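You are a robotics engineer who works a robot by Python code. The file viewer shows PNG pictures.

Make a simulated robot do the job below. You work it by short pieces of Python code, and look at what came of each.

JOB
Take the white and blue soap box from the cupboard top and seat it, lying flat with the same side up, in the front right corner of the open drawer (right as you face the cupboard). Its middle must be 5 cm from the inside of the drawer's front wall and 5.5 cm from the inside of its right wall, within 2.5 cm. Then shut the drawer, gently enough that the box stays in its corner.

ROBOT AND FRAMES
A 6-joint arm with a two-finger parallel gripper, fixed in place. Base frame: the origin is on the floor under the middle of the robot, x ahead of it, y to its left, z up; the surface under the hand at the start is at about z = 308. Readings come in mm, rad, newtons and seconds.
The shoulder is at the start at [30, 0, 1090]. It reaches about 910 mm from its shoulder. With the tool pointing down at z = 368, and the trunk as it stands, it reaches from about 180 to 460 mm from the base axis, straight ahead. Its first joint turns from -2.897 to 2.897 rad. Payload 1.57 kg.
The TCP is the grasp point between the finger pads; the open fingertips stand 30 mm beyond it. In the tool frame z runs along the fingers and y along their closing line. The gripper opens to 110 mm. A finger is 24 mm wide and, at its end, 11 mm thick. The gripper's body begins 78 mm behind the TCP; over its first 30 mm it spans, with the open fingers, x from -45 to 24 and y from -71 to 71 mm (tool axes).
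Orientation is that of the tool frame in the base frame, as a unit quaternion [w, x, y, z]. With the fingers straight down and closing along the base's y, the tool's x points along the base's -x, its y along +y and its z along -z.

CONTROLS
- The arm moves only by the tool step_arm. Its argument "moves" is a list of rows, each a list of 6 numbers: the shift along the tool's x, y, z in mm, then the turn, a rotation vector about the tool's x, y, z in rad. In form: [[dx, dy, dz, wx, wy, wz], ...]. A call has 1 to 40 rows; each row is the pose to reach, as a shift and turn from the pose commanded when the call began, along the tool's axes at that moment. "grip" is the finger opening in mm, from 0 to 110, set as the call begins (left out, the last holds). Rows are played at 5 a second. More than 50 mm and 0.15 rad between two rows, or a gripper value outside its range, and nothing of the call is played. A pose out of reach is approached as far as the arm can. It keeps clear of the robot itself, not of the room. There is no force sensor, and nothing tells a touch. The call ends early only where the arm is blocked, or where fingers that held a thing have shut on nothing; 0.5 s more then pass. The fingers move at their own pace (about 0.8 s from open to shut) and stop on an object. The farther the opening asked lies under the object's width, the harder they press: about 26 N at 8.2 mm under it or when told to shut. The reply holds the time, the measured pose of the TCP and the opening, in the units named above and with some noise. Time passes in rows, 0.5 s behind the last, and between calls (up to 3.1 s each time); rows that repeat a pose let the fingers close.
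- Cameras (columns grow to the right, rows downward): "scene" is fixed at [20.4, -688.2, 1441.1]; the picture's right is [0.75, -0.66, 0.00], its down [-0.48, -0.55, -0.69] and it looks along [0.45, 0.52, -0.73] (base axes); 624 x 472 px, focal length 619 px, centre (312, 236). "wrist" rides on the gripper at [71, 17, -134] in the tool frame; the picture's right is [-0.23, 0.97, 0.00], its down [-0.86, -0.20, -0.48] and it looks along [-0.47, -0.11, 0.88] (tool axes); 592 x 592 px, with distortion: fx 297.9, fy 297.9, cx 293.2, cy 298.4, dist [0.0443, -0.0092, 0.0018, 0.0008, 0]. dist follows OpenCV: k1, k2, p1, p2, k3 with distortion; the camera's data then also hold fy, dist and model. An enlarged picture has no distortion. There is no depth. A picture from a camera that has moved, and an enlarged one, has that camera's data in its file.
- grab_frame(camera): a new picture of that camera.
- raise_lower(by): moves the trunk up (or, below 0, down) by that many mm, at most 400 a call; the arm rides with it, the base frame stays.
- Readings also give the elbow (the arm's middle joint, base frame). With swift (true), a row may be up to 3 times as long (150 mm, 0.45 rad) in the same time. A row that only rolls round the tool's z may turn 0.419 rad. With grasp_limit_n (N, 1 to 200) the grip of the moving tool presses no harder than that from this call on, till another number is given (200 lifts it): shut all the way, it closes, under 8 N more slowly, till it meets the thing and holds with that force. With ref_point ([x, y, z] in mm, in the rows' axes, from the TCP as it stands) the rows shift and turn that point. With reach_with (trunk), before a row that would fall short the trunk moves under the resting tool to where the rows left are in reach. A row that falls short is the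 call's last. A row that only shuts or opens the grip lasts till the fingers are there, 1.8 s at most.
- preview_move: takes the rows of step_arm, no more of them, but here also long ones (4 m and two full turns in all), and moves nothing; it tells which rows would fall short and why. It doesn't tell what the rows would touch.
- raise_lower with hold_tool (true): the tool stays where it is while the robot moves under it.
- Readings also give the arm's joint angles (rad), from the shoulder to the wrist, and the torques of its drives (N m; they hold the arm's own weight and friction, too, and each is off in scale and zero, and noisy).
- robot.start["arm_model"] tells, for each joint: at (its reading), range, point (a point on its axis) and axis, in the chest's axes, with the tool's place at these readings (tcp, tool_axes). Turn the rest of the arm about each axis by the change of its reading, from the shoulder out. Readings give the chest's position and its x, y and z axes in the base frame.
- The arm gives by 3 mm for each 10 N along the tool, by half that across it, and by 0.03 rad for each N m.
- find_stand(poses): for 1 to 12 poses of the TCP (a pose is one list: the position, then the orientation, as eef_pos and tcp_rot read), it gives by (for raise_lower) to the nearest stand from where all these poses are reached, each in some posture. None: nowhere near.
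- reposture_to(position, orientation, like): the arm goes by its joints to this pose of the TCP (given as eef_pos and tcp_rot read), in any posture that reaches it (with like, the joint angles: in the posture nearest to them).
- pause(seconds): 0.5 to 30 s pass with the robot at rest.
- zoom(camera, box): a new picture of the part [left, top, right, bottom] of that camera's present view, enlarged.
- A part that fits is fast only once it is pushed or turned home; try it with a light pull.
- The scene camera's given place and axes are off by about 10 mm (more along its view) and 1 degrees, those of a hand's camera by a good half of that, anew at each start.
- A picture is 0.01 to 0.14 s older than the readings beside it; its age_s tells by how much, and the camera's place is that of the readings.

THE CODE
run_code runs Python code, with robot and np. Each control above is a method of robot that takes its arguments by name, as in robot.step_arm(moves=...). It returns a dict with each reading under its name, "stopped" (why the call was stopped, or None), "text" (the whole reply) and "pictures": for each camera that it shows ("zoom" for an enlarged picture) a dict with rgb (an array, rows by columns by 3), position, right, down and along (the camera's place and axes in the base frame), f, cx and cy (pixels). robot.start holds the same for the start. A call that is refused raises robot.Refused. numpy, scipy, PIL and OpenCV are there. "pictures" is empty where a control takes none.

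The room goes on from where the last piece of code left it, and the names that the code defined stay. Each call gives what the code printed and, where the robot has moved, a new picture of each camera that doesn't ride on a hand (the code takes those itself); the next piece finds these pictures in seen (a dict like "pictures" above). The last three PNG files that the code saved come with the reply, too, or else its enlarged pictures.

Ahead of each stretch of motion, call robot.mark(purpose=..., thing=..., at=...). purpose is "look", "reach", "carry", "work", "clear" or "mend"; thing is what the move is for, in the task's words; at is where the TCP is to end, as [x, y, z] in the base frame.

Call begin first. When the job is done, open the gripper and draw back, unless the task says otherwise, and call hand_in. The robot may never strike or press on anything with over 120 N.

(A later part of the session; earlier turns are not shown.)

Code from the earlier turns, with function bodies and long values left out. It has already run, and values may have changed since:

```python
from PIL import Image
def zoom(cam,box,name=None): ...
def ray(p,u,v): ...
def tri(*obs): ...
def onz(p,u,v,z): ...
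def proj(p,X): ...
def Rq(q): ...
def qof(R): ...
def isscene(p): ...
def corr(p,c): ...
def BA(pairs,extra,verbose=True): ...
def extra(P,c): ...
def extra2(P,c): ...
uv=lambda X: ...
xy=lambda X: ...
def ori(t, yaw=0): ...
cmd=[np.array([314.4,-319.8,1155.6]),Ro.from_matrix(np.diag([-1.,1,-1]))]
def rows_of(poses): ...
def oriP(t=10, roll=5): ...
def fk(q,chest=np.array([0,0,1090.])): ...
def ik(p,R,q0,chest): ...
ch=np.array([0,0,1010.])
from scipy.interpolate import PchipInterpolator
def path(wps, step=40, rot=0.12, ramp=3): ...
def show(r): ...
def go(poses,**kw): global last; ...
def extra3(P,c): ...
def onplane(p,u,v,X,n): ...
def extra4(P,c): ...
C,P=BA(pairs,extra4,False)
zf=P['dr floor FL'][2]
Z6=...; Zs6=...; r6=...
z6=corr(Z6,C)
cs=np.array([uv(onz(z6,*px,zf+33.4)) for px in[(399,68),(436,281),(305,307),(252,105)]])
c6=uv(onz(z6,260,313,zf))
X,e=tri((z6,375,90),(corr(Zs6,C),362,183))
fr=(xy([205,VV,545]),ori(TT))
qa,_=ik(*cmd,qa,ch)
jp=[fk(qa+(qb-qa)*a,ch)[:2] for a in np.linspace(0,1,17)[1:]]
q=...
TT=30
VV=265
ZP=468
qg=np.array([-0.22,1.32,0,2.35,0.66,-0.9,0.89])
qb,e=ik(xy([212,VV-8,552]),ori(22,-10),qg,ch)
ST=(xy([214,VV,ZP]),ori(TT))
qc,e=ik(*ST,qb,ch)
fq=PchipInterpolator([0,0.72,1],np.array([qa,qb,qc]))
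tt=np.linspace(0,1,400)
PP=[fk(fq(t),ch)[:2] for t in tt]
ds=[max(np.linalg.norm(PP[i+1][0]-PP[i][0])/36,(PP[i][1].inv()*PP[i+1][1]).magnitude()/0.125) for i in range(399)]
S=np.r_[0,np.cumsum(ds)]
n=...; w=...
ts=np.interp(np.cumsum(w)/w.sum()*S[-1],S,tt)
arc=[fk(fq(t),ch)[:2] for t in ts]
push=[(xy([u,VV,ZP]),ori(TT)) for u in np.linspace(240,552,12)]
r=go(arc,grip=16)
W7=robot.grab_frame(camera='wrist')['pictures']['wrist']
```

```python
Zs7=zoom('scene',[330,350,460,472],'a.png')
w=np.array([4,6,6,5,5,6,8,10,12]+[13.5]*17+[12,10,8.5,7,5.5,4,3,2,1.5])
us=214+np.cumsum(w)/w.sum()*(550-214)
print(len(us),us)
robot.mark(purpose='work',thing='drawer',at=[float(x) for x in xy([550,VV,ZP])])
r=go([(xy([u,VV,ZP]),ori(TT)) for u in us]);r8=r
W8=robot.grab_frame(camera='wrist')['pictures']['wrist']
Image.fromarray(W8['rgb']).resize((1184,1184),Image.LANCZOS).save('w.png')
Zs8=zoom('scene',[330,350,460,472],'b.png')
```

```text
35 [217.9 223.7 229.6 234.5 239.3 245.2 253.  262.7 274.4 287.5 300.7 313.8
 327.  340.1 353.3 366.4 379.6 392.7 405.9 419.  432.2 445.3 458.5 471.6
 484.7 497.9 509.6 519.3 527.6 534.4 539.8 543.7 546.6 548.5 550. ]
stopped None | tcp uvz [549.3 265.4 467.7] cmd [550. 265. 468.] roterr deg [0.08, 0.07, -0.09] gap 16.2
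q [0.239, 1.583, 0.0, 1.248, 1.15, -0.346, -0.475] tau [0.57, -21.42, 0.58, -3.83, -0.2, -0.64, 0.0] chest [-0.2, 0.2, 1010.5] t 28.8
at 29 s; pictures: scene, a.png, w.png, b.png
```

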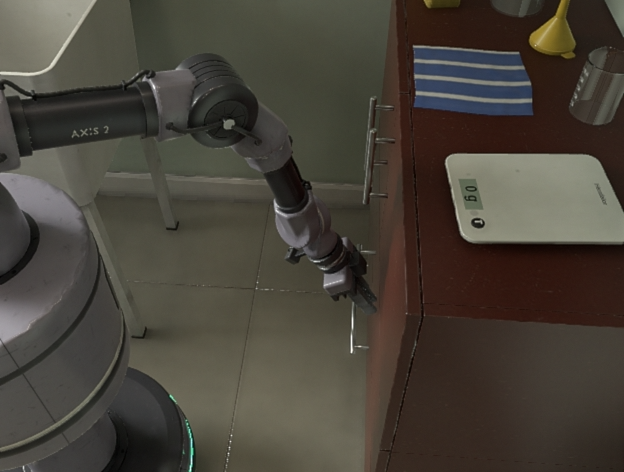

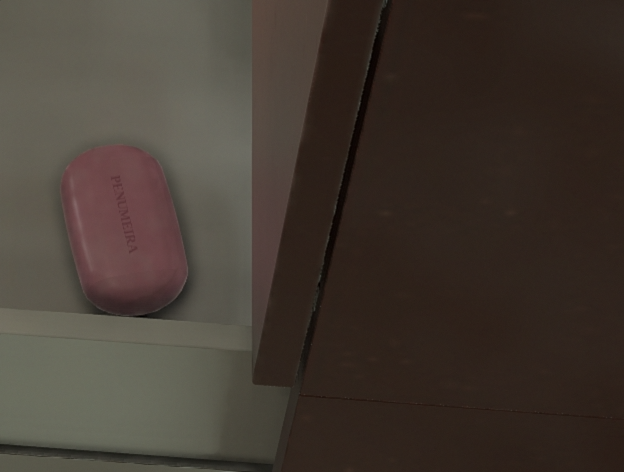

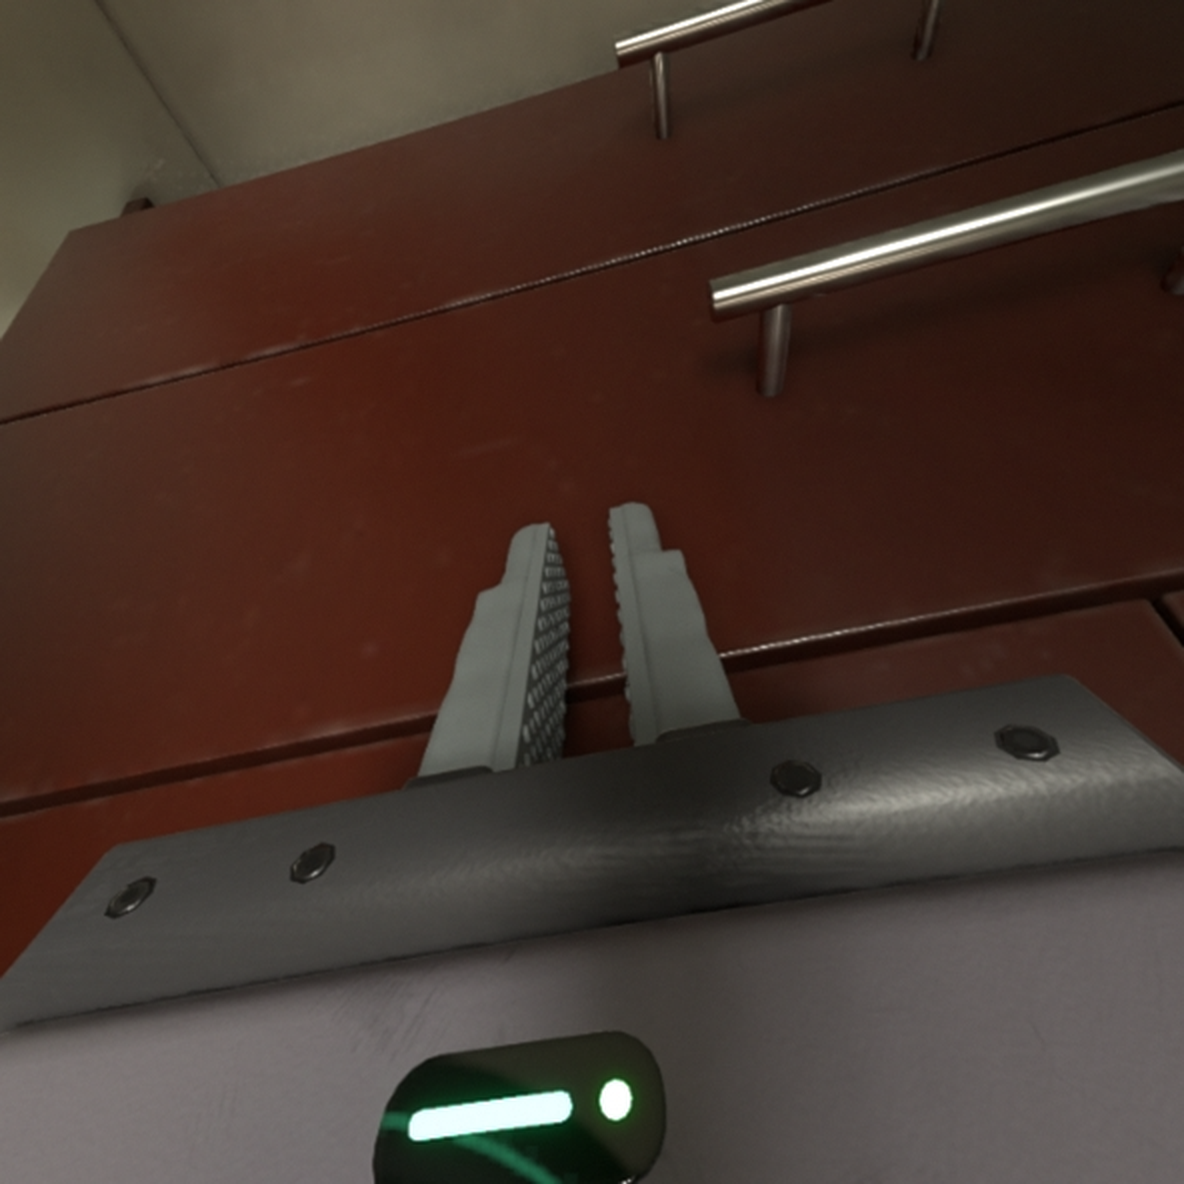

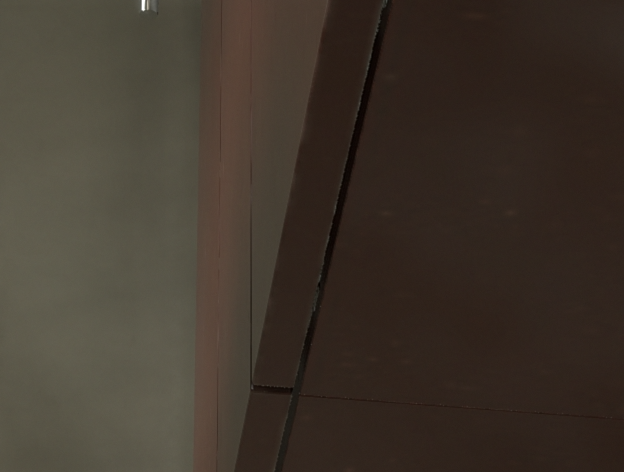

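```python
Zs9=zoom('scene',[340,394,444,472])
im=Zs9['rgb'].astype(float)
c=np.clip(im[130:380,190:400]*3,0,255).astype(np.uint8)
Image.fromarray(c).resize((840,1000),Image.BICUBIC).save('a.png')
print(Zs9['f'], np.linalg.norm(xy([575,-47,480])-Zs9['position']))
```

```text
3711.6 1054.4044158042675
at 29 s; pictures: a.png
```

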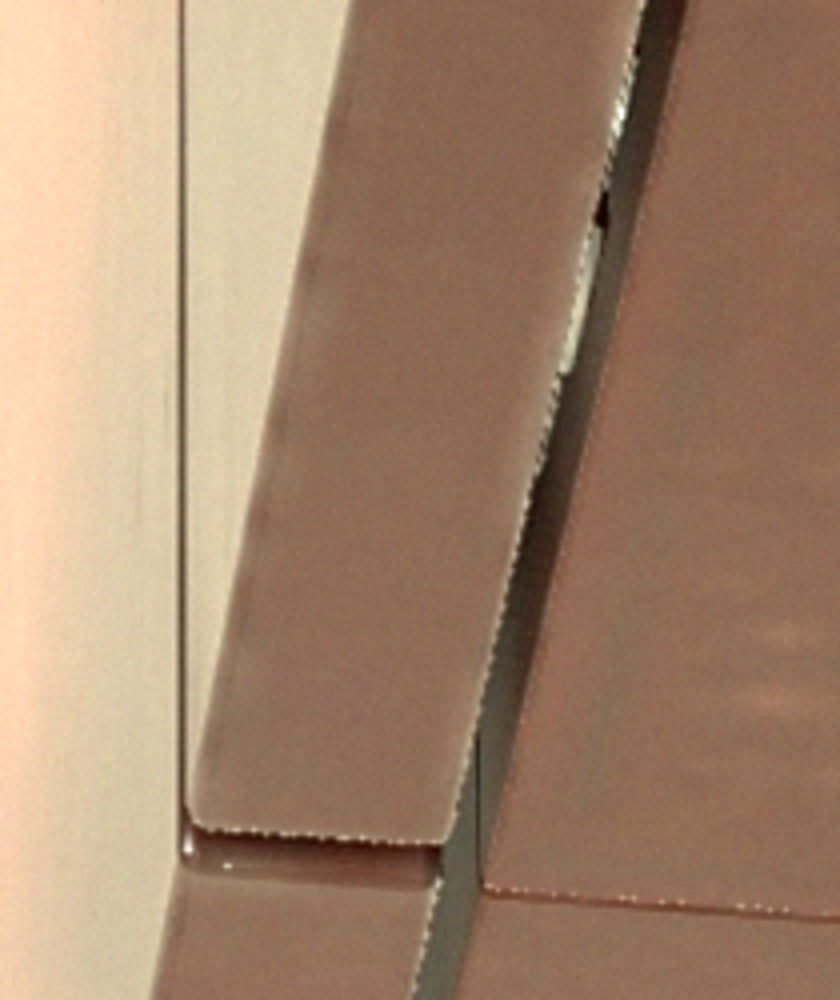

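```python
E=xy([430,250,545])
robot.mark(purpose='clear',thing='drawer',at=[float(x) for x in E])
r=go(path([(E,ori(TT))],step=36,ramp=2),grip=110)
Zs10=zoom('scene',[340,394,444,472])
c=np.clip(Zs10['rgb'].astype(float)[130:380,190:400]*3,0,255).astype(np.uint8)
Image.fromarray(c).resize((630,750),Image.BICUBIC).save('a.png')
W9=robot.grab_frame(camera='wrist')['pictures']['wrist']
Image.fromarray(W9['rgb']).save('w.png')
```

```text
stopped None | tcp uvz [429.4 247.9 547.5] cmd [430. 250. 545.] roterr deg [0.13, -0.0, 0.3] gap 109.8
q [0.112, 1.276, 0.0, 1.897, 0.799, -0.635, 0.201] tau [0.87, -18.32, 0.66, -1.18, 0.09, -0.58, -0.05] chest [-0.3, 0.1, 1010.5] t 30.4
at 30 s; pictures: scene, a.png, w.png
```

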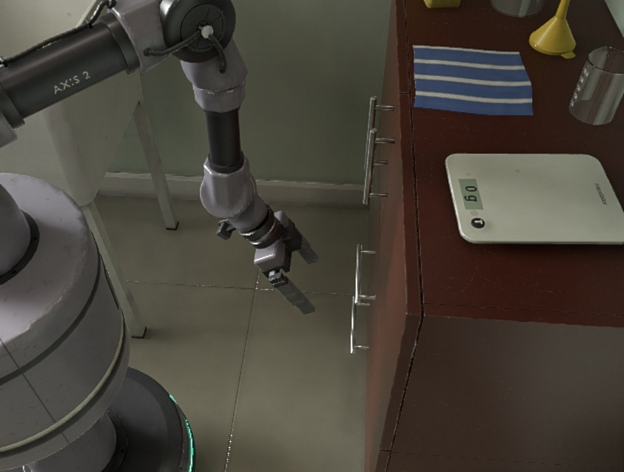

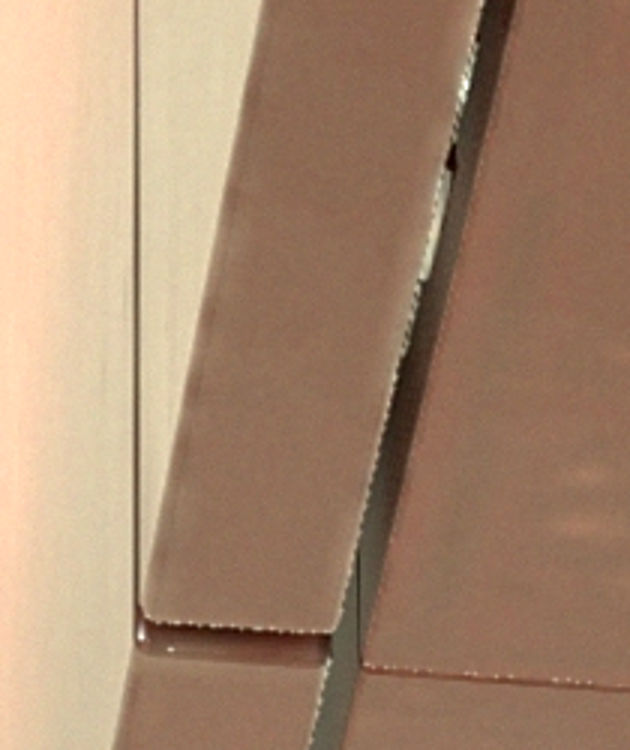

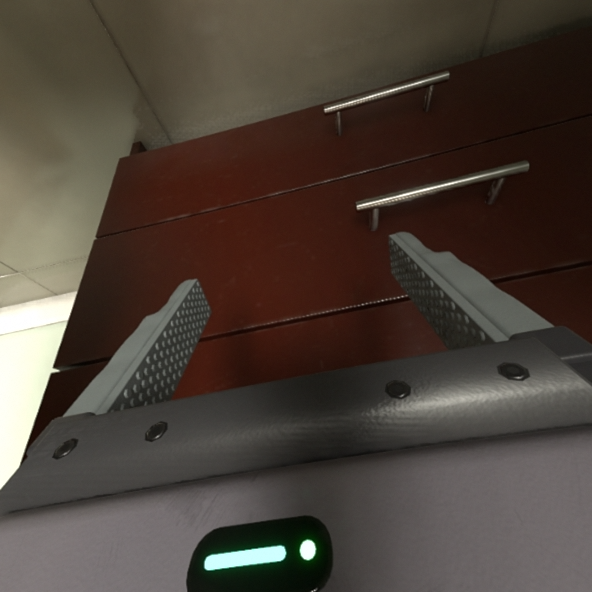

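Request:
hand_in()

```text
Handed in.
```

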